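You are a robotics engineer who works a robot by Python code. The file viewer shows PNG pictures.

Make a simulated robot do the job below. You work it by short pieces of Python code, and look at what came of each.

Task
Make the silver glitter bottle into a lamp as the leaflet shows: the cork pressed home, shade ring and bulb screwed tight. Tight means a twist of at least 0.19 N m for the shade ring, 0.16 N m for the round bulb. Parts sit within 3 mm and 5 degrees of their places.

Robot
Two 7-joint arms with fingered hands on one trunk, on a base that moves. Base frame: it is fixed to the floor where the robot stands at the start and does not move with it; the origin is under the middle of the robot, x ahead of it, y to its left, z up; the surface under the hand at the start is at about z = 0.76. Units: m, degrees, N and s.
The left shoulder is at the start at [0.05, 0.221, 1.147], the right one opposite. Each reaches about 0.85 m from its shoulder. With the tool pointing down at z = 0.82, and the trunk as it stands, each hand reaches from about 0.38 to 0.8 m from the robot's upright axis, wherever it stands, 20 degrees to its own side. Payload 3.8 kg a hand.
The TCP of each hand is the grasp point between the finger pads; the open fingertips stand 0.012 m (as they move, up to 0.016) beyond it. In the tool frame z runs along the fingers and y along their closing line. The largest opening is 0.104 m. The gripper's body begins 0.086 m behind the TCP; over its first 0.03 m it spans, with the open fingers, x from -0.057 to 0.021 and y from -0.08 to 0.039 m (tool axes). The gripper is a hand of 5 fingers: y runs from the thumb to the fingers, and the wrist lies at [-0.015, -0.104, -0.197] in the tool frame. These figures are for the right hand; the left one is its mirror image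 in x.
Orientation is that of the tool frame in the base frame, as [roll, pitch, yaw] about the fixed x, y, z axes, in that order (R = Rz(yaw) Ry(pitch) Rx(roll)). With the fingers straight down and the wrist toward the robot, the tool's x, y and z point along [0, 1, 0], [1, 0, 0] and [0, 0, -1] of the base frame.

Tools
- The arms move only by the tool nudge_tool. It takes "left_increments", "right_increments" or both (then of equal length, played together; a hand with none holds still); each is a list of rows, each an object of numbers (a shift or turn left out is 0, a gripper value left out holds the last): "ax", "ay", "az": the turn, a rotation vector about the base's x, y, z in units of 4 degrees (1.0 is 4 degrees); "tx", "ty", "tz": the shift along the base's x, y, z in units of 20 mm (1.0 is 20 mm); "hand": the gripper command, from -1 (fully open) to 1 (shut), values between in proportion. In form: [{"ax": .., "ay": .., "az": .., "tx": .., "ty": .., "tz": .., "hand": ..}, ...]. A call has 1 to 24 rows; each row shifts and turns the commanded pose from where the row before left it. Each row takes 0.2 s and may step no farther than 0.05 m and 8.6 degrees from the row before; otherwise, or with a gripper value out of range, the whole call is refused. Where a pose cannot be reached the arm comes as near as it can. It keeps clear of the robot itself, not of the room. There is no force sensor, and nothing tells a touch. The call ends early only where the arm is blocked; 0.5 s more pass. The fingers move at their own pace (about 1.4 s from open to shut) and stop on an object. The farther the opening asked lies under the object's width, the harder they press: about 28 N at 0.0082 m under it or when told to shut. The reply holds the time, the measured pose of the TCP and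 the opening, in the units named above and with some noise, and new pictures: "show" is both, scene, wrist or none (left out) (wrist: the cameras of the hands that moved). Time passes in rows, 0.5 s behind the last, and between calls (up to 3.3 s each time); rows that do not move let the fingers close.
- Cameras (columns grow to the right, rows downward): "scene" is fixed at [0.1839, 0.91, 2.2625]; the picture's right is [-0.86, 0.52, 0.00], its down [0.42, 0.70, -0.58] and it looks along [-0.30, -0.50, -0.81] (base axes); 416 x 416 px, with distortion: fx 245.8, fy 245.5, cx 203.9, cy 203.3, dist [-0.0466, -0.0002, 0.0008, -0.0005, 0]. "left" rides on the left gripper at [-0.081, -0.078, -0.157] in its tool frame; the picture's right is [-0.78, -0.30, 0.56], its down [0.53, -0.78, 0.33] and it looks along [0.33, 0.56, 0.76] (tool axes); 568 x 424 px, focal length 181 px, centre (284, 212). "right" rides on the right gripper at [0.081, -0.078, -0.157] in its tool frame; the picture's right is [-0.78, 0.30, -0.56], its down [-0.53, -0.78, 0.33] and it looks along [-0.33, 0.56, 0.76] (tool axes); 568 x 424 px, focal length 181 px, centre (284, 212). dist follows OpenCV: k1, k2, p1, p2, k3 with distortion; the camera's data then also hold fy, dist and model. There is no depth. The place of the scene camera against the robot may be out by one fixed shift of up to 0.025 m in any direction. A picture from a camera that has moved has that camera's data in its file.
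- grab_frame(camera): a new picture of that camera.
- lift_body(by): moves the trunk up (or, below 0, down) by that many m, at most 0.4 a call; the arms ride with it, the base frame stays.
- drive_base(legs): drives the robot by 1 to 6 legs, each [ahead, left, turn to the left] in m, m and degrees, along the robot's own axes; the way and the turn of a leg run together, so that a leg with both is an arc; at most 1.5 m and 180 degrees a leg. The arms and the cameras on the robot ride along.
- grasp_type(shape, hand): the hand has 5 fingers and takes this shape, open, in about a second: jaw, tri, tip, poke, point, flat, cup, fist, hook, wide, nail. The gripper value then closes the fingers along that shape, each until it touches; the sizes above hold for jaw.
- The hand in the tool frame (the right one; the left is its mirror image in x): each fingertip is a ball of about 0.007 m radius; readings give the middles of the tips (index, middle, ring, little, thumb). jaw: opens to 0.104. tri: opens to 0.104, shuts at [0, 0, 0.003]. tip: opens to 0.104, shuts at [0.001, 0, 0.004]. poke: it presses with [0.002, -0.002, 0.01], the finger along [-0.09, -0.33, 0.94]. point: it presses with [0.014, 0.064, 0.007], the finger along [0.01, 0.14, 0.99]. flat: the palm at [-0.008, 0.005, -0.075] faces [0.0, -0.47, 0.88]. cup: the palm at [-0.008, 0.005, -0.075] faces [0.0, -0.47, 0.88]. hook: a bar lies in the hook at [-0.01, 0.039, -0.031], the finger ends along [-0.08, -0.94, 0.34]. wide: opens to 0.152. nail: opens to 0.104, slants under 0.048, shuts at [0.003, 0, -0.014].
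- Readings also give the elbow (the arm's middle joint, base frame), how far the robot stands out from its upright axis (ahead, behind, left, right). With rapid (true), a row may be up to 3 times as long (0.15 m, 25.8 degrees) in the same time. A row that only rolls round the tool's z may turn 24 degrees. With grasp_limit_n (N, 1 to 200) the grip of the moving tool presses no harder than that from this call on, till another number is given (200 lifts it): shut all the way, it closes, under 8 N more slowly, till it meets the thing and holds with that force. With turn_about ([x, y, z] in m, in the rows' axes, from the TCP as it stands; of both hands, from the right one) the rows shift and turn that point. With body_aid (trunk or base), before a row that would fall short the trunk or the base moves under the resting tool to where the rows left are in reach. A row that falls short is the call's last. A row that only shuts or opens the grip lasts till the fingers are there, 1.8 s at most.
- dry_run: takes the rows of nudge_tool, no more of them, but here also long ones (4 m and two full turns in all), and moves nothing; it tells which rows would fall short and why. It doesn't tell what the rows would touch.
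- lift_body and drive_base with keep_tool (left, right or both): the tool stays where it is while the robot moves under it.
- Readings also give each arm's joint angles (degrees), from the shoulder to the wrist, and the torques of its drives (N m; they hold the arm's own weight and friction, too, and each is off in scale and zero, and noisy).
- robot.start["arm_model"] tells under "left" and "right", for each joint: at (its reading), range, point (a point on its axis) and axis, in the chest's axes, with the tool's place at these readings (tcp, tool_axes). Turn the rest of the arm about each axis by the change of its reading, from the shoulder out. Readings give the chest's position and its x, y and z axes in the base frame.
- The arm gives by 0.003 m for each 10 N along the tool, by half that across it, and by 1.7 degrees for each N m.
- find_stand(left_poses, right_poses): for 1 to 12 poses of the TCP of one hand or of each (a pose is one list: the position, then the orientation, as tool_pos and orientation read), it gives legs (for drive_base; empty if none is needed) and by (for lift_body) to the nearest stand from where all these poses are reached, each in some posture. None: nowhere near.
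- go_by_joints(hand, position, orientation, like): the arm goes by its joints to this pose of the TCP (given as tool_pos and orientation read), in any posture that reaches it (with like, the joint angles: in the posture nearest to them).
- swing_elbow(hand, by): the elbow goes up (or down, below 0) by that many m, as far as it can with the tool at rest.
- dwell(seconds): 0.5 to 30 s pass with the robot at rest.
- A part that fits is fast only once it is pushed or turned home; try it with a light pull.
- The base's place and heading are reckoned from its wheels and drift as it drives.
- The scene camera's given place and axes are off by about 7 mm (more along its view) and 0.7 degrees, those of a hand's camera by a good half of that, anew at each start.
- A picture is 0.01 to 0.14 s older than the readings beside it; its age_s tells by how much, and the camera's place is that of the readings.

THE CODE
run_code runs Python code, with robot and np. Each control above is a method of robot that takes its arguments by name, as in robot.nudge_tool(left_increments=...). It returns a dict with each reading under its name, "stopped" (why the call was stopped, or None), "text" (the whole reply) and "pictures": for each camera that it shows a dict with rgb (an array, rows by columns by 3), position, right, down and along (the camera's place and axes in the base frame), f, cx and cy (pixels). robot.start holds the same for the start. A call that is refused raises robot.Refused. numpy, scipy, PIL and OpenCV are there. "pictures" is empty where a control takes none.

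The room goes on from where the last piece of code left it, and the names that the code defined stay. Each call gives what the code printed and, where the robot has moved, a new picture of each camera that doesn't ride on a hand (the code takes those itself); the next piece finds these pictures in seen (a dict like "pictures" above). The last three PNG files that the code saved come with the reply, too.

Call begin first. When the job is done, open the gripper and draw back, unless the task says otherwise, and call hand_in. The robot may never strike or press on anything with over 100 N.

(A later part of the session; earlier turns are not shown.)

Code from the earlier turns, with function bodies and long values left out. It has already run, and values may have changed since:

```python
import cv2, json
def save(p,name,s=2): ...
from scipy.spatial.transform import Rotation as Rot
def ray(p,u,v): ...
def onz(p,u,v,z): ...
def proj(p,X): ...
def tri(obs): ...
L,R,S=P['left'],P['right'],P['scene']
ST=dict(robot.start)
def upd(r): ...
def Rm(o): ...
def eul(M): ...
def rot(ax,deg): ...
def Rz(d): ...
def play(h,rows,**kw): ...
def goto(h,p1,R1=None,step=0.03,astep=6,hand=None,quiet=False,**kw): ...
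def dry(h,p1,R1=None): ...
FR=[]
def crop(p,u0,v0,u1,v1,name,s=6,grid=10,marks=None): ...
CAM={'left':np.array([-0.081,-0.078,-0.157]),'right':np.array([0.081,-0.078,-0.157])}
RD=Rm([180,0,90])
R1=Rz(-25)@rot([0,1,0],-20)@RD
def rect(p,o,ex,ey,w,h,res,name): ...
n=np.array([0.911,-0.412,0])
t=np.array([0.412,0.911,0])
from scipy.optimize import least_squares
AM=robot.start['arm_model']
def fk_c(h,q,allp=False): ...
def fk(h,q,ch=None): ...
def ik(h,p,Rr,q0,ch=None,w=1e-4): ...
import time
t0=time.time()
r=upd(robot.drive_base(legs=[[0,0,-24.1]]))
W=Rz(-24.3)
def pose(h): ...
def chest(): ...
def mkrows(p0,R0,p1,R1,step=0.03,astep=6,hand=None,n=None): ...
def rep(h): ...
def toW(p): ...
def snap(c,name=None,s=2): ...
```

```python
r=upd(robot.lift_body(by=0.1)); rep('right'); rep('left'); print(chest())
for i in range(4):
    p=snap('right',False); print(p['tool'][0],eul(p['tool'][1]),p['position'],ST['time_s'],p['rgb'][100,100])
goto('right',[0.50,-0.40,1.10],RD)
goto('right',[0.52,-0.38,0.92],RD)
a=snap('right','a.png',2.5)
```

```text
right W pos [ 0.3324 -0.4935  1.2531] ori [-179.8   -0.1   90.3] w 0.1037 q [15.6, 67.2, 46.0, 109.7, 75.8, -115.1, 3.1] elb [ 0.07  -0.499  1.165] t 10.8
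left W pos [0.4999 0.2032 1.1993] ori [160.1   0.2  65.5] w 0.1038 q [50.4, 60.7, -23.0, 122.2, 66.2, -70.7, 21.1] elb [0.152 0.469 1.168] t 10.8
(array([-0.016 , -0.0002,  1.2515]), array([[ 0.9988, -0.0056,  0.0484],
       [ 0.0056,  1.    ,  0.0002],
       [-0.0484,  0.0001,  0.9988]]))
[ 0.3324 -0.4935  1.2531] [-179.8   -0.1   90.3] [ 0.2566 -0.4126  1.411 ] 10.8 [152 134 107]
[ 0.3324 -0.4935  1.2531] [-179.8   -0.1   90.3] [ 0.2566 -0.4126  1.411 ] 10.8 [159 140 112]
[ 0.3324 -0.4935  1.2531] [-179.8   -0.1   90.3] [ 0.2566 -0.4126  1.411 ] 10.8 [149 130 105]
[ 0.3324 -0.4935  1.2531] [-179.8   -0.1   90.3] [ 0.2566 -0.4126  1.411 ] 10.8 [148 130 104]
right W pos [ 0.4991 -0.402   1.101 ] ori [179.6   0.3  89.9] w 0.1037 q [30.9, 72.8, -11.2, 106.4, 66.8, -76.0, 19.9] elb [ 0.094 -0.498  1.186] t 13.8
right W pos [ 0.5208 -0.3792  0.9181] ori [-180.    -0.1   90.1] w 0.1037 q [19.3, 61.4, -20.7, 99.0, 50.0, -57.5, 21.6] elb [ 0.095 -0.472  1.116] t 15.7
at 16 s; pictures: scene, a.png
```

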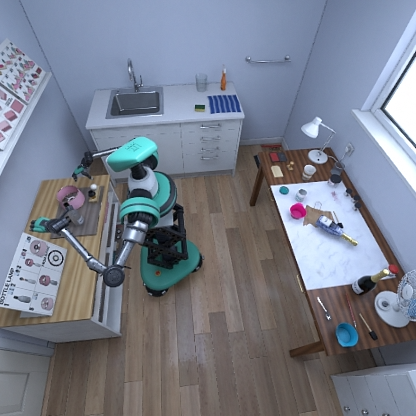

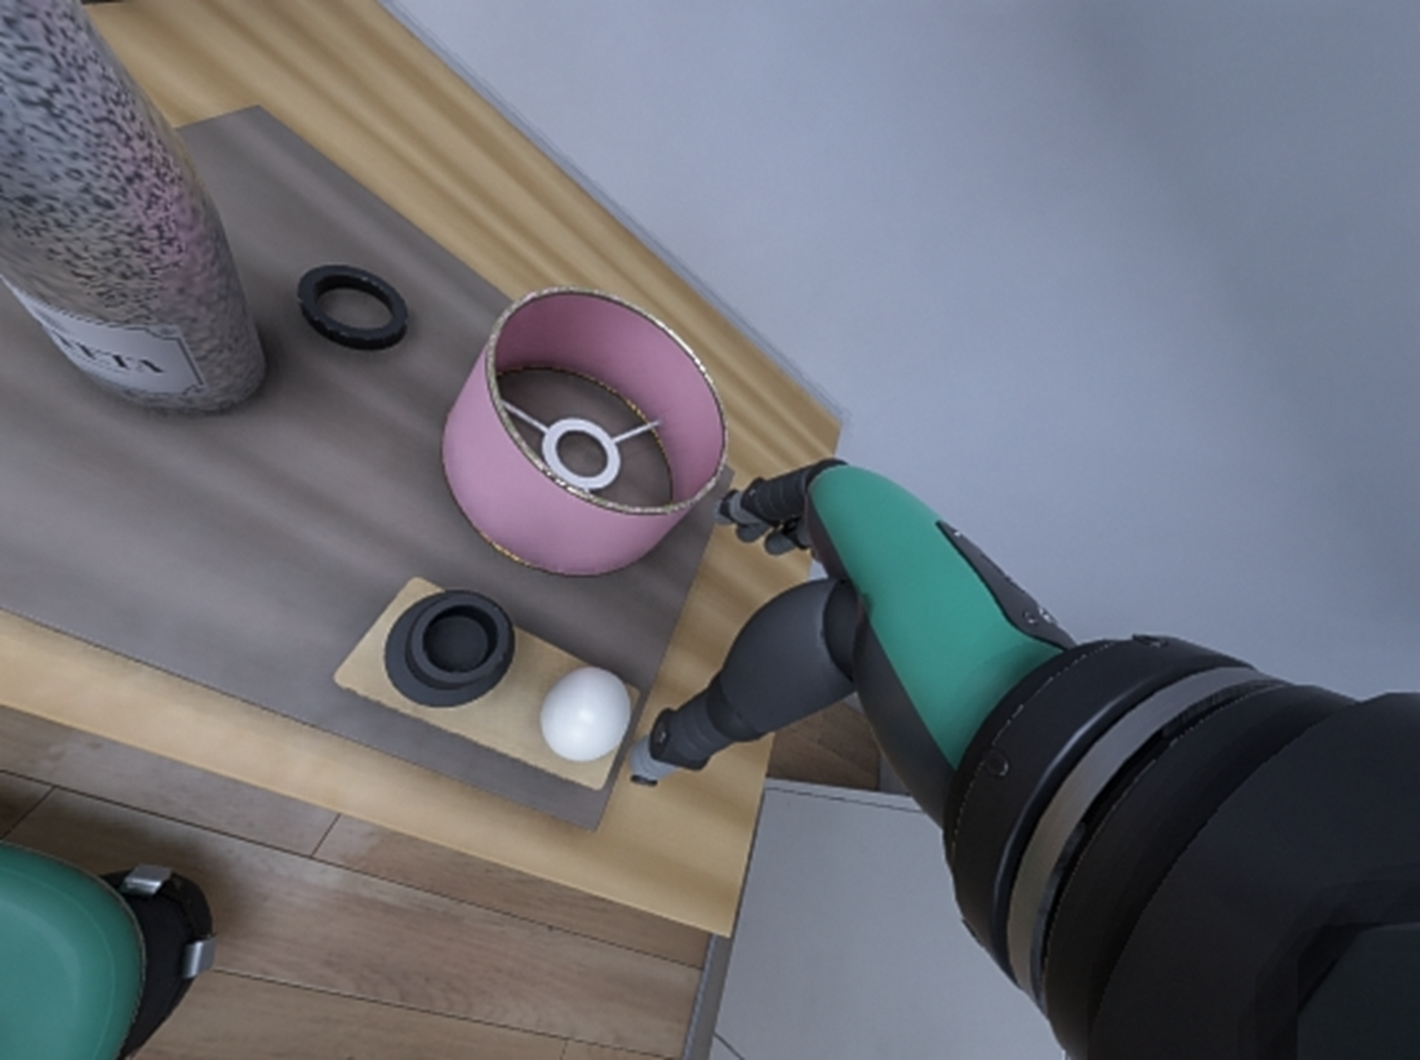

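```python
CMD={}
def avgpose(n=4,hands=('left','right')):
    acc={h:[] for h in hands}
    for i in range(n):
        upd(robot.dwell(seconds=0.5))
        for h in hands: acc[h].append(pose(h))
    return {h:(np.mean([a[0] for a in acc[h]],0),Rot.from_matrix([a[1] for a in acc[h]]).mean().as_matrix(),np.std([a[0] for a in acc[h]],0)) for h in hands}
ap=avgpose(6)
for h in ap: CMD[h]=ap[h][:2]; print(h,ap[h][0],eul(ap[h][1]),ap[h][2])
def goto(h,p1,R1=None,step=0.03,astep=6,hand=None,quiet=False,n=None,**kw):
    p0,R0=CMD[h]
    if R1 is None:R1=R0
    if p1 is None:p1=p0
    r=play(h,mkrows(p0,R0,p1,R1,step,astep,hand,n),**kw)
    CMD[h]=(np.array(p1,float),R1)
    if r['stopped']: CMD[h]=pose(h); print(r['text'])
    if not quiet: rep(h)
    return r
def dry(h,p1,R1=None):
    p0,R0=CMD[h]
    if R1 is None:R1=R0
    rows=mkrows(p0,R0,p1,R1,0.04,8)
    if len(rows)>24: rows=mkrows(p0,R0,p1,R1,n=24)
    r=robot.dry_run(**{h+'_increments':rows}); print(r['text'].split('\n')[0]); return r
VW=[]
def look(c,name=None,s=2.5,n=3):
    ims=[];tp=[];cp=[];cR=[]
    for i in range(n):
        upd(robot.dwell(seconds=0.5))
        p=snap(c,False); FR.pop()
        ims.append(p['rgb'].astype(np.float32)); tp.append(p['tool']); cp.append(p['position']); cR.append(np.stack([p['right'],p['down'],p['along']],1))
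    p['rgb']=np.mean(ims,0).round().astype(np.uint8)
    p['tool']=(np.mean([a[0] for a in tp],0),Rot.from_matrix([a[1] for a in tp]).mean().as_matrix())
    M=Rot.from_matrix(cR).mean().as_matrix()
    p['position']=np.mean(cp,0); p['right'],p['down'],p['along']=M.T
    p['nom']=(p['position'].copy(),M.copy())
    VW.append(p); p['id']=len(VW)-1
    if c in CAL: applycal(p)
    if name: save(p,name,s)
    print('view',p['id'],c,'tool',p['tool'][0],eul(p['tool'][1]).round(2))
    return p
CAL={}
def applycal(p,x=None):
    x=CAL[p['cam']] if x is None else x
    c,M=p['nom']; M2=M@Rot.from_rotvec(x[3:6]).as_matrix()
    p['position']=c+M@x[:3]; p['right'],p['down'],p['along']=M2.T
    if len(x)>6: p['f']=180.8*(1+x[6])
    return p
v0=look('right')
b=FR[1]; a=v0
print('ring',tri([(b,304/2,239/2),(a,353/2.5,306/2.5)]))
print('hub',tri([(b,408/2,307/2),(a,581/2.5,454/2.5)]))
print('socket top',tri([(b,346/2,356/2),(a,461/2.5,633/2.5)]))
print('bulb',tri([(b,398/2,402/2),(a,585/2.5,714/2.5)]))
print('shade top',tri([(b,414/2,279/2),(a,607/2.5,400/2.5)]))
print('mouth',tri([(b,199/2,80/2),(FR[0],861/2,233/2)]))
print('mat',tri([(b,404/2,463/2),(a,597/2.5,829/2.5)]))
```

```text
left [0.5003 0.2025 1.1983] [160.    0.2  65.5] [0. 0. 0.]
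right [ 0.5209 -0.3794  0.9181] [180.   -0.1  90.1] [0.     0.     0.0001]
view 0 right tool [ 0.5209 -0.3795  0.9182] [180.   -0.1  90.1]
ring (array([ 0.5151, -0.0873,  1.0038]), [array([ 907.1, -277.3]), array([-1166.4,  -941.9])])
hub (array([ 0.4283, -0.1231,  1.0828]), [array([-247.9,  299.7]), array([404. , 246.4])])
socket top (array([ 0.4052, -0.1377,  1.084 ]), [array([-185.4,  234.8]), array([401.2,  93.4])])
bulb (array([ 0.3835, -0.1226,  1.1524]), [array([-57. , 165.8]), array([187.5,  15.3])])
shade top (array([ 0.4634, -0.1211,  1.0658]), [array([-522.5,  530.9]), array([680. , 546.4])])
mouth (array([0.5455, 0.0828, 1.0492]), [array([ 93.8, 314.5]), array([-341.8,  581.9])])
mat (array([ 0.392 , -0.1235,  1.1736]), [array([-38.4, 149.4]), array([156.2, -22. ])])
at 20 s; pictures: scene
```

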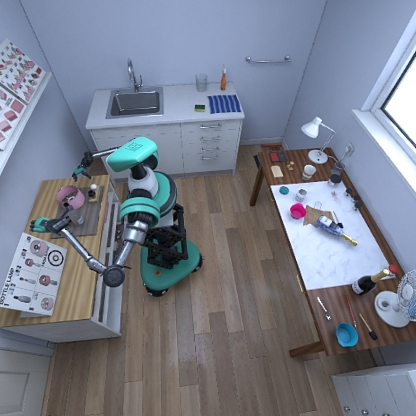

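```python
b=FR[3]; l=FR[2]; a=v0
print('ring',tri([(b,304/2,239/2),(a,353/2.5,306/2.5)]))
print('hub',tri([(b,408/2,307/2),(a,581/2.5,454/2.5)]))
print('socket top',tri([(b,346/2,356/2),(a,461/2.5,633/2.5)]))
print('bulb',tri([(b,398/2,402/2),(a,585/2.5,714/2.5)]))
print('shade top',tri([(b,414/2,279/2),(a,607/2.5,400/2.5)]))
print('mouth',tri([(b,199/2,80/2),(l,861/2,233/2)]))
print('mat',tri([(b,404/2,463/2),(a,597/2.5,829/2.5)]))
```

```text
ring (array([ 0.6225, -0.1601,  0.8138]), [array([0.2, 0.3]), array([-0.4, -0.6])])
hub (array([ 0.6413, -0.3071,  0.795 ]), [array([-0.5,  0.4]), array([ 0.9, -0.8])])
socket top (array([ 0.4852, -0.3051,  0.8514]), [array([-0.2, -0. ]), array([ 0.3, -0.1])])
bulb (array([ 0.4812, -0.3815,  0.8227]), [array([-0.3,  0.1]), array([ 0.6, -0.3])])
shade top (array([ 0.6483, -0.3001,  0.8506]), [array([-0.3,  0.6]), array([ 0.6, -1.1])])
mouth (array([ 0.5648, -0.111 ,  0.9972]), [array([ 0.4, -0.8]), array([0.8, 0.5])])
mat (array([ 0.4323, -0.4346,  0.7673]), [array([ 0.5, -0.2]), array([-0.9,  0.5])])
at 20 s; pictures: none, as the robot has not moved
```

```python
OBS={'bottle':(0.568,-0.105,0.042,1.0),'shade':(0.648,-0.303,0.085,0.852),'socket':(0.485,-0.305,0.032,0.853),'bulb':(0.481,-0.381,0.026,0.85),'ring':(0.65,-0.14,0.03,0.77)}
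def handpts(h):
    s=1 if h=='right' else -1
    pts=[]
    for x,y,z in [(0.006,.059,.003),(-.011,.059,.004),(-.028,.06,0),(-.043,.057,-.019),(0,-.06,.002)]: pts.append((x,y,z,.01))
    for x in (.01,-.015,-.045):
        pts+= [(x,.06,-.035,.014),(x,.04,-.07,.016),(x,0,-.09,.025),(x,-.04,-.12,.028)]
    pts+=[(0,-.055,-.03,.014),(0,-.045,-.06,.02),(-.015,-.07,-.155,.045),(-.015,-.104,-.197,.055),(.081,-.078,-.157,.03),(.04,-.085,-.17,.03)]
    a=np.array(pts); a[:,0]*=s; return a
def clear(h,p,Rr,skip=()):
    a=handpts(h); X=p+a[:,:3]@Rr.T; out={}
    for k,(x,y,r,top) in OBS.items():
        if k in skip: continue
        dr=np.hypot(X[:,0]-x,X[:,1]-y)-r; dz=X[:,2]-top
        d=np.where((dr>0)&(dz>0),np.hypot(dr,dz),np.maximum(dr,dz))-a[:,3]; out[k]=d.min()
    dr=0.40-X[:,0]; dz=X[:,2]-0.758
    out['table']=(np.where((dr>0)&(dz>0),np.hypot(dr,dz),np.maximum(dr,dz))-a[:,3]).min()
    # leaflet as a wedge
    dy=0.085-X[:,1]; dn=-(X[:,0]-0.62)*0.87+(X[:,2]-0.755)*0.495; dz=X[:,2]-1.015
    out['leaflet']=(np.maximum(np.maximum(dy,dn),dz)-a[:,3]).min()
    out['shelf']=(np.maximum(0.74-X[:,0],1.33-X[:,2])-a[:,3]).min()
    k=min(out,key=out.get); return k,round(out[k],3)
def pathclear(h,p1,R1,skip=()):
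    p0,R0=CMD[h]; rv=Rot.from_matrix(R1@R0.T).as_rotvec()
    return min([clear(h,p0+(np.array(p1)-p0)*s,Rot.from_rotvec(rv*s).as_matrix()@R0,skip) for s in np.linspace(0,1,25)],key=lambda a:a[1])
def safe(h,p1,R1=None,m=0.015,skip=(),**kw):
    if R1 is None:R1=CMD[h][1]
    c=pathclear(h,p1,R1,skip); 
    assert c[1]>m, c
    p0,R0=CMD[h]
    rows=mkrows(p0,R0,p1,R1,0.04,8)
    if len(rows)>24: rows=mkrows(p0,R0,p1,R1,n=24)
    tx=robot.dry_run(**{h+'_increments':rows})['text']
    assert tx.startswith('every row'),tx
    print('clear',c); return goto(h,p1,R1,**kw)
def RY(d): return rot([0,1,0],d)
def RX(d): return rot([1,0,0],d)
def campose(h,c,Rr): return np.array(c)-Rr@CAM[h]
# side view of socket and bulb
R1=Rz(20)@RY(-35)@RD
p1=campose('right',[0.34,-0.40,0.93],R1); print(p1,R1@np.array([-0.33,0.56,0.76]),clear('right',p1,R1))
safe('right',[0.50,-0.47,0.95],R1)
safe('right',p1,R1)
v1=look('right','a.png')
```

```text
[ 0.5124 -0.4235  0.8461] [ 0.9536 -0.0041 -0.3014] ('bulb', np.float64(0.024))
clear ('shade', np.float64(0.054))
right W pos [ 0.501  -0.4695  0.9517] ori [145.2   0.  110.1] w 0.1037 q [-14.3, 52.9, 19.7, 89.1, 115.2, -35.6, -66.1] elb [ 0.004 -0.461  1.08 ] t 22.3
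clear ('bulb', np.float64(0.024))
right W pos [ 0.5124 -0.4231  0.8482] ori [145.3   0.1 110.1] w 0.1037 q [-4.9, 39.6, 9.3, 79.5, 112.6, -33.8, -80.0] elb [ 0.027 -0.413  1.028] t 23.7
view 1 right tool [ 0.5124 -0.4232  0.8479] [145.3    0.1  110.03]
at 25 s; pictures: scene, a.png
```

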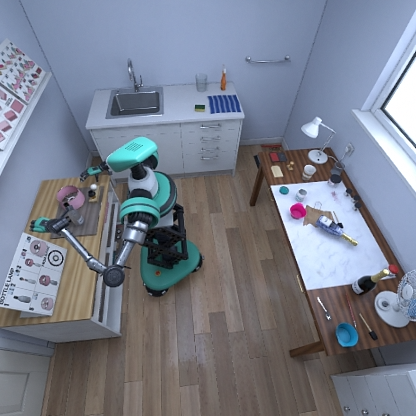

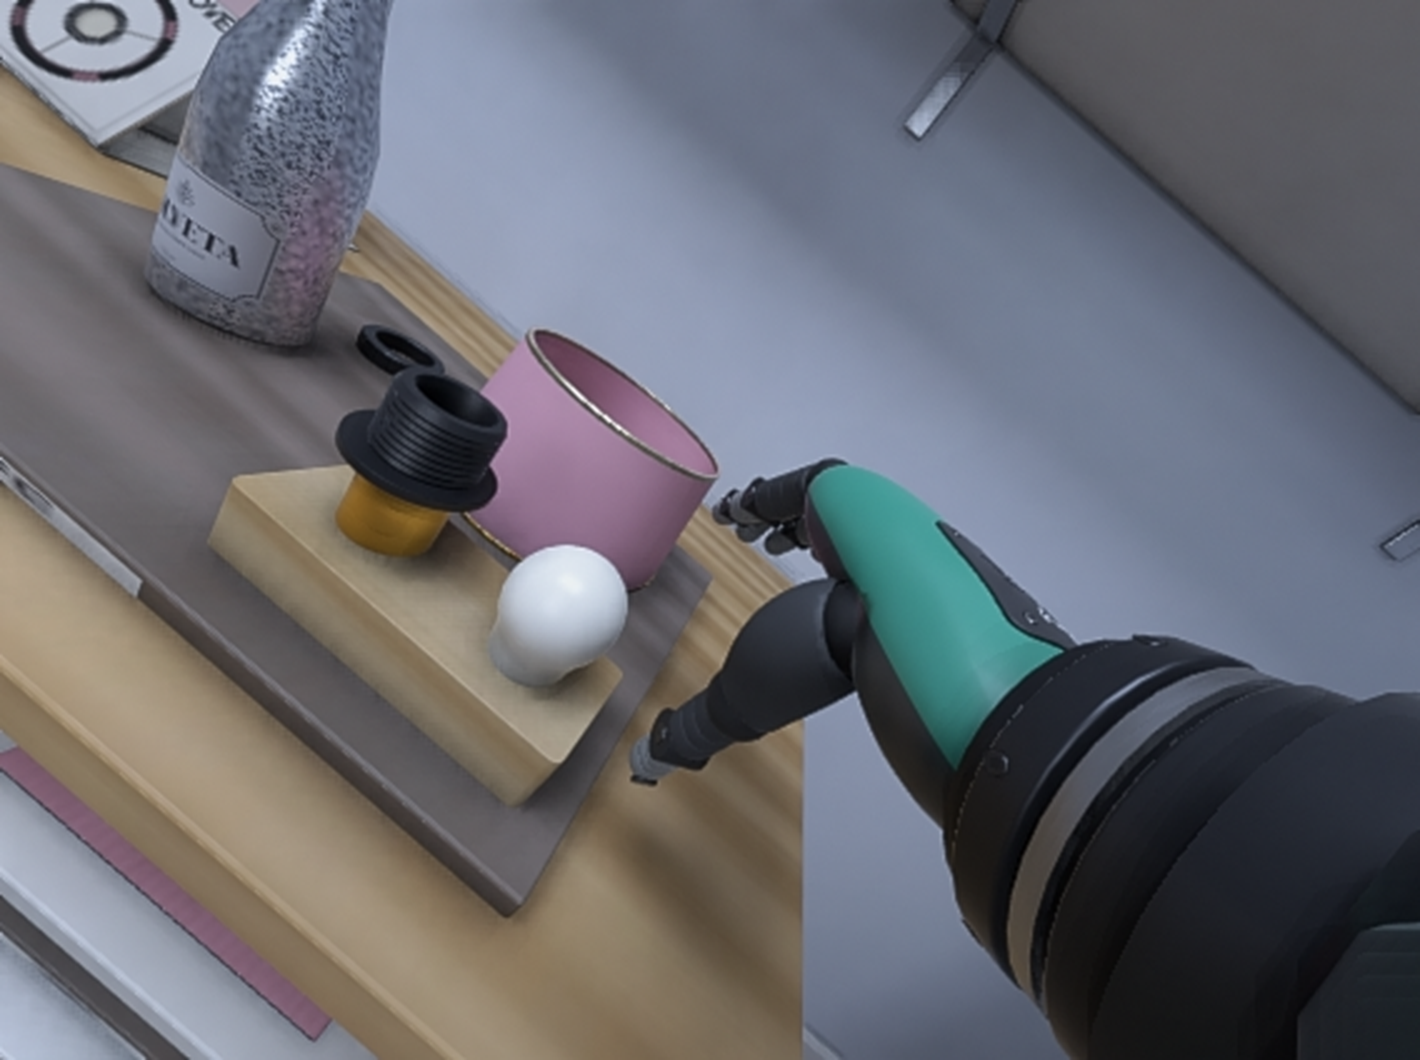

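```python
safe('right',[0.50,-0.45,0.95],R1)
R1=Rz(70)@RD
safe('right',[0.60,-0.36,0.93],R1); v2=look('right','a.png',2)
R1=Rz(35)@RY(10)@RD
safe('right',[0.70,-0.32,0.92],R1); v3=look('right','b.png',2)
safe('right',[0.66,-0.32,1.08],R1)
R1=Rz(0)@RD
safe('right',[0.58,-0.19,1.06],R1); v4=look('right','c.png',2)
```

```text
clear ('bulb', np.float64(0.024))
right W pos [ 0.5007 -0.451   0.9525] ori [145.3   0.1 110.1] w 0.1037 q [-15.7, 53.0, 18.3, 92.6, 113.1, -32.3, -63.2] elb [-0.    -0.458  1.084] t 26.5
clear ('shade', np.float64(0.064))
right W pos [ 0.5992 -0.3604  0.9337] ori [180.   -0.2 160.2] w 0.1037 q [68.5, 32.6, -38.1, 26.3, 84.4, -84.5, -87.3] elb [ 0.27  -0.365  1.169] t 29.3
view 2 right tool [ 0.6   -0.36   0.932] [-179.9   -0.1  160.1]
Traceback (most recent call last):
  File "code13", line 6, in <module>
    safe('right',[0.70,-0.32,0.92],R1); v3=look('right','b.png',2)
    ~~~~^^^^^^^^^^^^^^^^^^^^^^^^^^^^^^
  File "code12", line 35, in safe
    assert tx.startswith('every row'),tx
           ~~~~~~~~~~~~~^^^^^^^^^^^^^
AssertionError: right hand would fall short: row 2, 3, 4, 5 (row 2: the arm is stretched; short by 0.012 m and 4.0 degrees; the last pose is in reach with the trunk moved by -0.1 m; with body_aid the robot looks for a place from which the rows are in reach)
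right fingertips at the last pose, as now bent (base frame): [[0.561, -0.564, 0.909], [0.565, -0.58, 0.908], [0.569, -0.597, 0.912], [0.573, -0.611, 0.931], [0.45, -0.591, 0.931]]
at 31 s; pictures: scene, a.png
```

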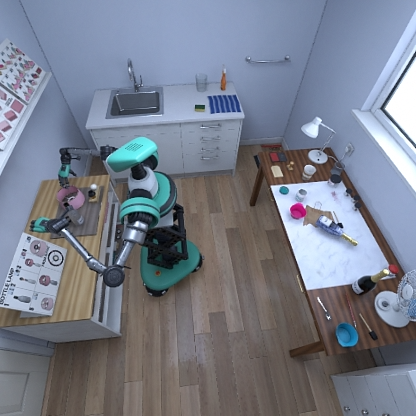

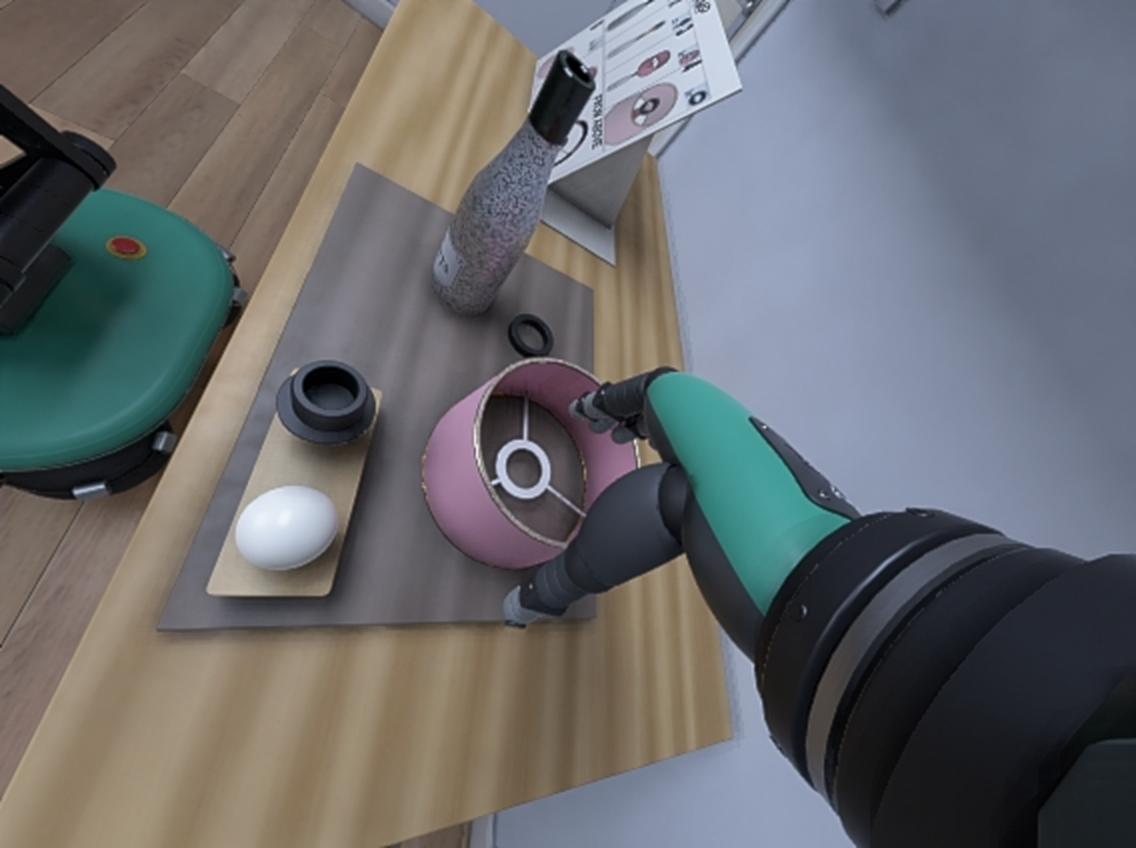

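```python
R1=Rz(10)@RD
safe('right',[0.62,-0.33,0.93],R1)
safe('right',[0.69,-0.31,0.90],R1); v3=look('right','a.png',2)
safe('right',[0.64,-0.32,1.07],R1)
R1=Rz(0)@RD
safe('right',[0.59,-0.18,1.05],R1); v4=look('right','b.png',2)
R1=Rz(80)@RD
safe('right',[0.57,-0.14,1.06],R1); v5=look('right','c.png',2)
```

```text
clear ('shade', np.float64(0.064))
right W pos [ 0.6221 -0.3293  0.9321] ori [180.   -0.2  99.9] w 0.1037 q [48.6, 46.3, -40.1, 74.5, 55.6, -58.1, 4.8] elb [ 0.196 -0.417  1.114] t 33.5
clear ('shade', np.float64(0.036))
right W pos [ 0.6916 -0.3095  0.9009] ori [-179.9   -0.3  100. ] w 0.1037 q [60.8, 28.5, -42.4, 43.0, 54.7, -51.8, -8.4] elb [ 0.263 -0.343  1.128] t 34.5
view 3 right tool [ 0.692  -0.3096  0.9012] [180.   -0.1 100. ]
clear ('shade', np.float64(0.036))
right W pos [ 0.641  -0.3198  1.0723] ori [180.   0. 100.] w 0.1037 q [64.2, 43.9, -38.9, 73.4, 57.1, -74.1, 4.9] elb [ 0.231 -0.408  1.168] t 37.6
clear ('bottle', np.float64(0.054))
right W pos [ 0.5906 -0.1801  1.0503] ori [179.8   0.   90. ] w 0.1037 q [59.8, 38.5, -46.3, 95.6, 40.8, -83.5, 39.3] elb [ 0.239 -0.384  1.136] t 39.3
view 4 right tool [ 0.5907 -0.1803  1.0504] [179.8   0.   90. ]
clear ('bottle', np.float64(0.043))
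right W pos [ 0.5724 -0.1403  1.0618] ori [179.9  -0.1 170.1] w 0.1037 q [67.1, 30.0, -42.1, 69.3, 85.4, -88.5, -51.2] elb [ 0.275 -0.348  1.16 ] t 44.3
view 5 right tool [ 0.5726 -0.1403  1.0617] [179.9  -0.1 170.1]
at 46 s; pictures: scene, a.png, b.png, c.png
```

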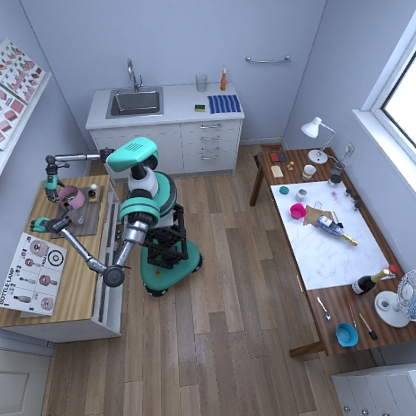

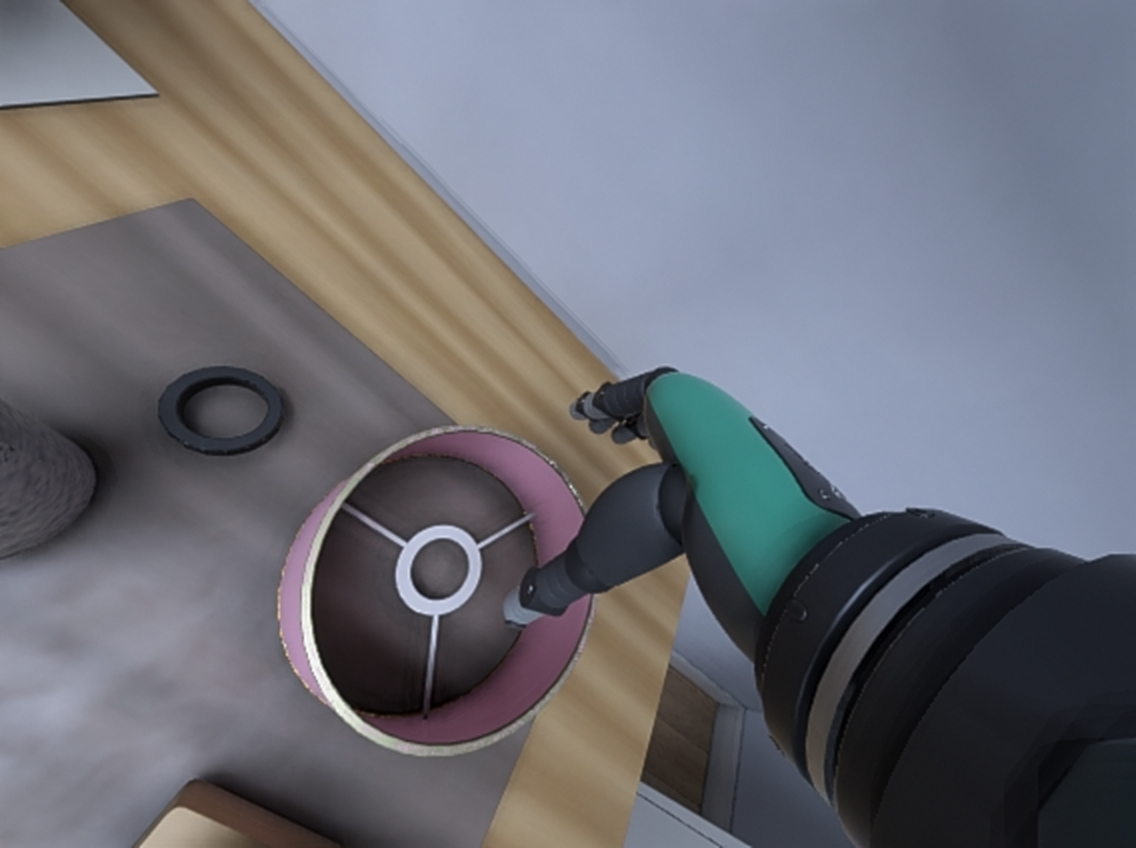

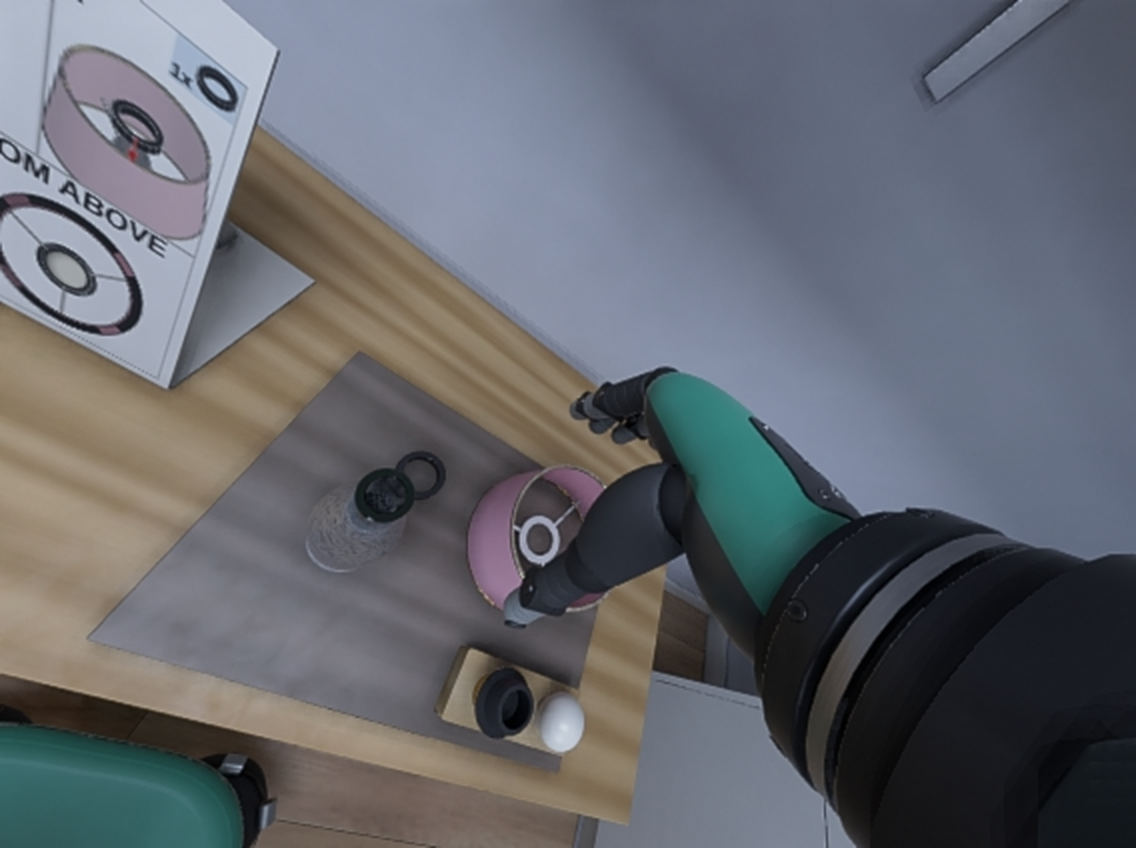

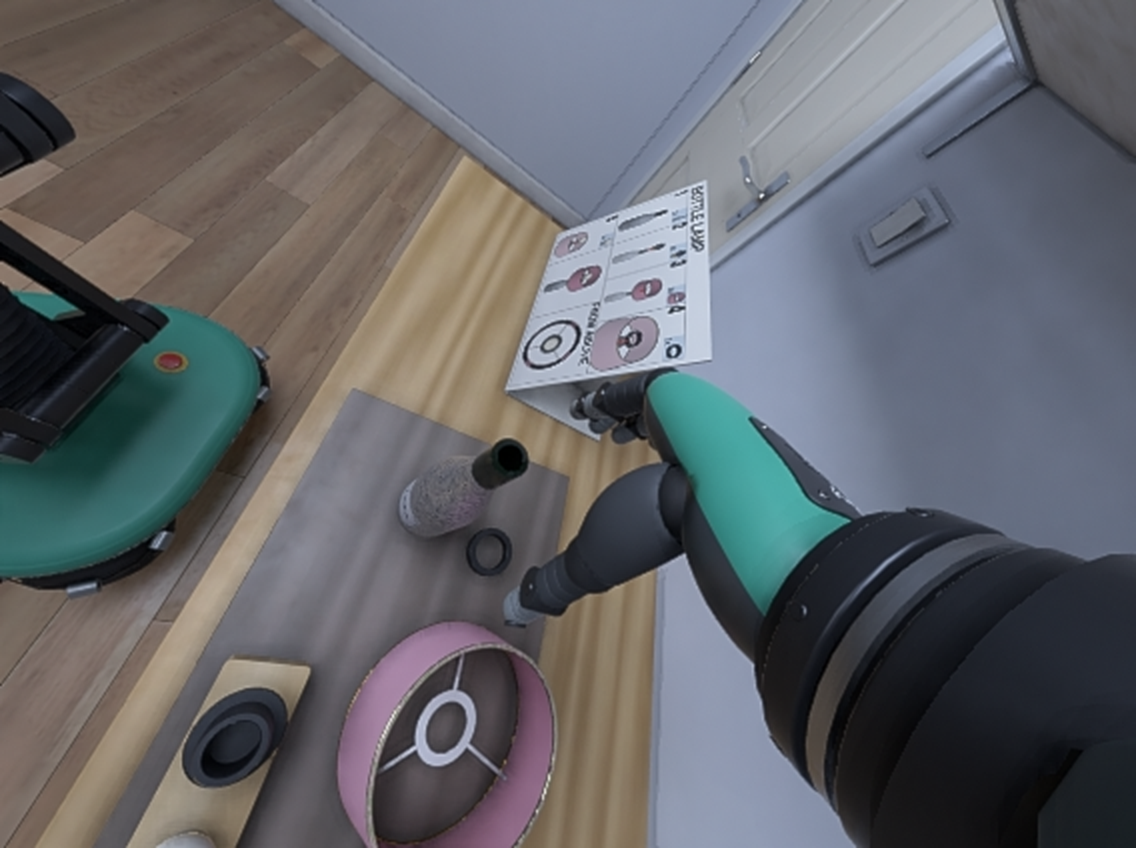

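```python
from scipy.ndimage import map_coordinates, gaussian_filter, gaussian_filter1d
def circ(c,r,n=48,ax=None,a0=0,a1=360):
    a=np.radians(np.linspace(a0,a1,n,endpoint=False))
    X=np.stack([np.cos(a),np.sin(a),0*a],1)*r
    if ax is not None: X=X@Rot.from_rotvec([ax[0],ax[1],0]).as_matrix().T
    return np.array(c)+X
def sphere_sil(p,c,r,n=40):
    d=np.array(c)-p['position']; D=np.linalg.norm(d); d=d/D
    e1=np.cross(d,[0,0,1.]); e1/=np.linalg.norm(e1); e2=np.cross(d,e1)
    a=np.linspace(0,2*np.pi,n,endpoint=False)
    return c-d*r*r/D+r*np.sqrt(1-r*r/D/D)*(np.cos(a)[:,None]*e1+np.sin(a)[:,None]*e2)
def line(a,b,n=30): return np.array(a)+np.linspace(0.02,0.98,n)[:,None]*(np.array(b)-np.array(a))
HANDMASK={}
m=np.zeros((424,568),np.uint8)
cv2.fillPoly(m,[np.array([(281,204),(295,190),(330,179),(350,184),(392,212),(432,254),(470,252),(568,272),(568,424),(420,424),(385,380),(372,330),(340,282),(270,314),(250,318),(247,298),(285,262),(300,236),(310,226),(290,218)])],1)
HANDMASK['right']=m>0; HANDMASK['left']=(m>0)[:,::-1]
def findedges(p,uv,rng,pol=0,closed=True,thr=3):
    tg=(np.roll(uv,-1,0)-np.roll(uv,1,0)) if closed else np.gradient(uv,axis=0)
    nr=np.stack([tg[:,1],-tg[:,0]],1); nr/=np.linalg.norm(nr,axis=1)[:,None]+1e-12
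    if closed and np.mean(np.sum(nr*(uv-uv.mean(0)),1))<0: nr=-nr
    s=np.arange(-rng-1,rng+1.01,0.2)
    if 'g' not in p: p['g']=gaussian_filter(p['rgb'].astype(float),(0.5,0.5,0))
    Q=uv[:,None,:]+s[None,:,None]*nr[:,None,:]
    prof=np.stack([map_coordinates(p['g'][...,c],[Q[...,1],Q[...,0]],order=1,mode='nearest') for c in range(3)],-1)
    g=gaussian_filter1d(prof,2.5,axis=1,order=1)/0.2
    sc=np.linalg.norm(g,axis=2)/1.73 if pol==0 else pol*g.mean(2)
    i=5+np.argmax(sc[:,5:-5],1); k=np.arange(len(uv))
    a,b,c=sc[k,i-1],sc[k,i],sc[k,i+1]
    off=s[i]+0.2*np.clip(0.5*(a-c)/(a-2*b+c-1e-9),-1,1)
    ok=(b>thr)&(b>=a)&(b>=c)&(uv[:,0]>3)&(uv[:,0]<564)&(uv[:,1]>3)&(uv[:,1]<420)
    hm=p.get('mask',HANDMASK[p['cam']])
    ok&=~hm[np.clip(uv[:,1].astype(int),0,423),np.clip(uv[:,0].astype(int),0,567)]
    return uv+off[:,None]*nr,nr,ok
def fit(par,free,curves,rngs=(4,3,2,1.5,1.2),cal=(),prior=None,verbose=True,fs=0.3):
    # curves: (name,view,fn(par,p)->pts,pol,closed)
    par=dict(par); views={id(c[1]):c[1] for c in curves}.values()
    def setx(x):
        for k,v in zip(free,x): par[k]=v
        for j,h in enumerate(cal):
            CAL[h]=np.array(x[len(free)+6*j:len(free)+6*j+6])
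        if cal:
            for p in views:
                if p['cam'] in cal: applycal(p)
    x=np.r_[[par[k] for k in free],*[CAL.get(h,np.zeros(6)) for h in cal]]
    for rg in rngs:
        setx(x); E=[]
        for nm,p,fn,pol,cl in curves:
            X=fn(par,p); e,nr,ok=findedges(p,proj(p,X),rg,pol,cl)
            ok&=((X-p['position'])@p['along']>0.03); E.append((e,nr,ok))
        def res(x,split=False):
            setx(x); out=[]
            for (nm,p,fn,pol,cl),(e,nr,ok) in zip(curves,E):
                out.append(np.sum((proj(p,fn(par,p))-e)*nr,1)[ok])
            if split: return out
            for j,h in enumerate(cal): out.append(CAL[h]/np.array([.004]*3+[.008]*3)*0.5)
            if prior: out.append(np.array([(par[k]-v)/s*0.5 for k,(v,s) in prior.items()]))
            return np.concatenate(out)
        s=least_squares(res,x,loss='cauchy',f_scale=max(fs,rg/5),x_scale=1e-3,max_nfev=15); x=s.x
    out=res(x,True)
    if verbose:
        if verbose>1:
            for c,o in zip(curves,out): print(c[0],c[1].get('id'),len(o),'med|r| %.2f mean %.2f'%(np.median(abs(o)) if len(o) else 0,np.median(o) if len(o) else 0))
        print('all med',np.median(abs(np.concatenate(out))).round(3),{k:round(float(par[k]),4) for k in free},{h:CAL[h] for h in cal})
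    return par
def overlay(p,pts,name,box=None,s=None):
    uv=np.concatenate([proj(p,X) for X in pts])
    if box is None:
        box=[max(0,uv[:,0].min()-12),max(0,uv[:,1].min()-12),min(568,uv[:,0].max()+12),min(424,uv[:,1].max()+12)]
    s=s or int(max(2,min(12,1100/max(box[2]-box[0],box[3]-box[1]))))
    uv=uv[(abs(uv)<3000).all(1)]
    crop(p,*box,name,s=s,marks=uv,grid=10 if s>4 else 50)
h=lambda u,v,s:(u/s-.5,v/s-.5)
def T(*obs): 
    X,e=tri([(VW[i],*h(u,v,s)) for i,u,v,s in obs]); print(X,e); return X
mNR=T((0,597,829,2.5),(2,157,629,2),(4,560,770,2))
mNL=T((2,357,162,2),(4,87,637,2),(5,353,389,2))
mFL=T((0,258,105,2.5),(2,594,289,2),(3,191,198,2),(4,360,351,2),(5,569,477,2))
mFR=T((1,712,578,2.5),(2,596,619,2),(0,733,470,2.5))
hub=T((0,581,454,2.5),(2,523,469,2),(3,438,570,2),(4,539,541,2),(5,446,728,2))
ring=T((0,353,304,2.5),(2,531,334,2),(3,221,409,2),(4,421,475,2),(5,489,552,2))
mouth=T((2,576,68,2),(4,384,495,2),(5,510,458,2))
sock=T((0,461,633,2.5),(1,455,403,2.5),(2,329,389,2),(4,511,704,2),(5,231,747,2))
bulb=T((0,585,714,2.5),(1,563,608,2.5),(2,287,528,2),(4,561,722,2))
```

```text
[ 0.4354 -0.4321  0.7681] [array([-0.7, -1.7]), array([0.6, 1.1]), array([0.1, 1.7])]
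[0.4369 0.0035 0.7645] [array([0.2, 0. ]), array([-1.7,  0.8]), array([0.2, 0.6])]
[0.7521 0.0009 0.7635] [array([-2.5, -2.2]), array([-0.4,  0.7]), array([-0. , -1.1]), array([-0.8,  0.4]), array([0.3, 1.1])]
[ 0.7452 -0.434   0.7684] [array([-0.4, -0. ]), array([-0.1, -0.1]), array([ 0.5, -0. ])]
[ 0.646  -0.3031  0.7849] [array([-1.2, -0.8]), array([-0.2,  0.3]), array([ 0.5, -0.6]), array([0. , 0.1]), array([-0.4,  1.1])]
[ 0.6497 -0.1358  0.7755] [array([-2. , -1.4]), array([0.2, 0.7]), array([ 0.3, -0.4]), array([-0.7,  0.9]), array([0.4, 0.9])]
[ 0.563  -0.1058  0.9937] [array([ 0.5, -0.3]), array([-1.4,  0.3]), array([0. , 0.9])]
[ 0.4843 -0.3009  0.8577] [array([-2.6, -1.6]), array([-6.7,  1. ]), array([ 2.2, -0.3]), array([2. , 2.3]), array([1.5, 3. ])]
[ 0.4822 -0.3779  0.8266] [array([ 0.1, -1.8]), array([-3.2,  0.7]), array([0.3, 0.2]), array([1.2, 1. ])]
at 46 s; pictures: none, as the robot has not moved
```

```python
G=dict(m0x=.4354,m0y=-.4321,m1x=.4369,m1y=.0035,m2x=.7521,m2y=.0009,m3x=.749,m3y=-.434,mz=.766,
 hx=.646,hy=-.3031,hz=.785,hri=.0205,hro=.029,ux=.4822,uy=-.378,uz=.8266,ur=.0225,
 rx=.6497,ry=-.1358,rz=.777,rri=.02,rro=.028)
def matc(P_,i): return [P_[f'm{i%4}x'],P_[f'm{i%4}y'],P_['mz']]
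def basecurves(views,hubv,bulbv):
    C=[]
    for p in views:
        for i in range(4):
            if i==0 and p['position'][0]<0.43: continue
            if i==3 and p['position'][1]<-0.44: continue
            if i==1 and p['position'][1]>0.01: continue
            C.append((f'mat{i}',p,lambda P_,p,i=i:line(matc(P_,i),matc(P_,i+1),30),0,False))
        if p['id'] in hubv:
            C.append(('hubi',p,lambda P_,p:circ([P_['hx'],P_['hy'],P_['hz']],P_['hri'],30),1,True))
            C.append(('hubo',p,lambda P_,p:circ([P_['hx'],P_['hy'],P_['hz']],P_['hro'],30),-1,True))
        if p['id'] in bulbv:
            C.append(('bulb',p,lambda P_,p:sphere_sil(p,np.array([P_['ux'],P_['uy'],P_['uz']]),P_['ur']),0,True))
    return C
C=basecurves(VW,(0,2,3,4,5),(0,1,2,4))
free=[k for k in G if k[0] in 'mhu']
G=fit(G,free,C,rngs=(5,4,3,2,1.5,1.2),cal=('right',),verbose=2)
```

```text
mat0 0 19 med|r| 0.16 mean -0.05
mat1 0 6 med|r| 0.71 mean 0.19
mat2 0 22 med|r| 0.18 mean 0.13
mat3 0 22 med|r| 0.37 mean 0.36
hubi 0 30 med|r| 0.64 mean 0.26
hubo 0 28 med|r| 0.59 mean 0.39
bulb 0 40 med|r| 0.20 mean -0.07
mat1 1 13 med|r| 0.71 mean -0.44
mat2 1 14 med|r| 0.18 mean -0.18
mat3 1 30 med|r| 0.26 mean -0.12
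bulb 1 21 med|r| 0.38 mean -0.20
mat0 2 30 med|r| 0.20 mean 0.03
mat1 2 27 med|r| 0.06 mean -0.02
mat2 2 16 med|r| 0.04 mean 0.02
mat3 2 22 med|r| 0.56 mean -0.26
hubi 2 30 med|r| 0.15 mean 0.08
hubo 2 30 med|r| 0.14 mean -0.02
bulb 2 39 med|r| 0.24 mean -0.12
mat0 3 0 med|r| 0.00 mean 0.00
mat1 3 9 med|r| 0.12 mean -0.08
mat2 3 21 med|r| 0.14 mean 0.09
mat3 3 8 med|r| 0.22 mean 0.22
hubi 3 30 med|r| 0.08 mean -0.02
hubo 3 30 med|r| 0.09 mean 0.05
mat0 4 30 med|r| 0.35 mean 0.06
mat1 4 29 med|r| 0.13 mean 0.01
mat2 4 24 med|r| 0.72 mean -0.52
mat3 4 13 med|r| 0.20 mean 0.11
hubi 4 23 med|r| 0.23 mean -0.03
hubo 4 20 med|r| 0.36 mean -0.29
bulb 4 40 med|r| 0.89 mean 0.89
mat0 5 26 med|r| 0.21 mean -0.01
mat1 5 26 med|r| 0.13 mean 0.03
mat2 5 16 med|r| 0.58 mean -0.37
mat3 5 0 med|r| 0.00 mean 0.00
hubi 5 30 med|r| 0.21 mean 0.05
hubo 5 30 med|r| 0.18 mean -0.09
all med 0.222 {'m0x': 0.4291, 'm0y': -0.4373, 'm1x': 0.4319, 'm1y': 0.0062, 'm2x': 0.7518, 'm2y': 0.0046, 'm3x': 0.7515, 'm3y': -0.4392, 'mz': 0.7775, 'hx': 0.6455, 'hy': -0.3024, 'hz': 0.8041, 'hri': 0.0199, 'hro': 0.0292, 'ux': 0.4803, 'uy': -0.3774, 'uz': 0.8443, 'ur': 0.0229} {'right': array([ 0.0087, -0.0088, -0.0156, -0.0063, -0.0019, -0.0063])}
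at 46 s; pictures: none, as the robot has not moved
```

```python
def tips(p,h=None):
    h=h or p['cam']; t,Rr=p['tool']; return t+np.array(p['st'][h+'_fingertips'])@Rr.T
p=VW[0]; q=dict(p); applycal(q,np.zeros(6))
print(p['st']['right_fingertips'])
overlay(q,[sphere_sil(q,c,0.007,24) for c in tips(q)],'a.png',box=(235,180,345,325),s=7)
overlay(p,[sphere_sil(p,c,0.007,24) for c in tips(p)],'b.png',box=(235,180,345,325),s=7)
t,Rr=p['tool']; print(Rr.T@(q['position']-t), Rr.T@p['nom'][1])
```

```text
[[0.0063, 0.0581, 0.0033], [-0.0109, 0.0588, 0.0033], [-0.0283, 0.059, 0.0002], [-0.0424, 0.0574, -0.0194], [0.0005, -0.0588, 0.0016]]
[ 0.0804 -0.078  -0.159 ] [[-0.7766 -0.5332 -0.3355]
 [ 0.2953 -0.7785  0.5538]
 [-0.5565  0.331   0.7621]]
at 46 s; pictures: a.png, b.png
```

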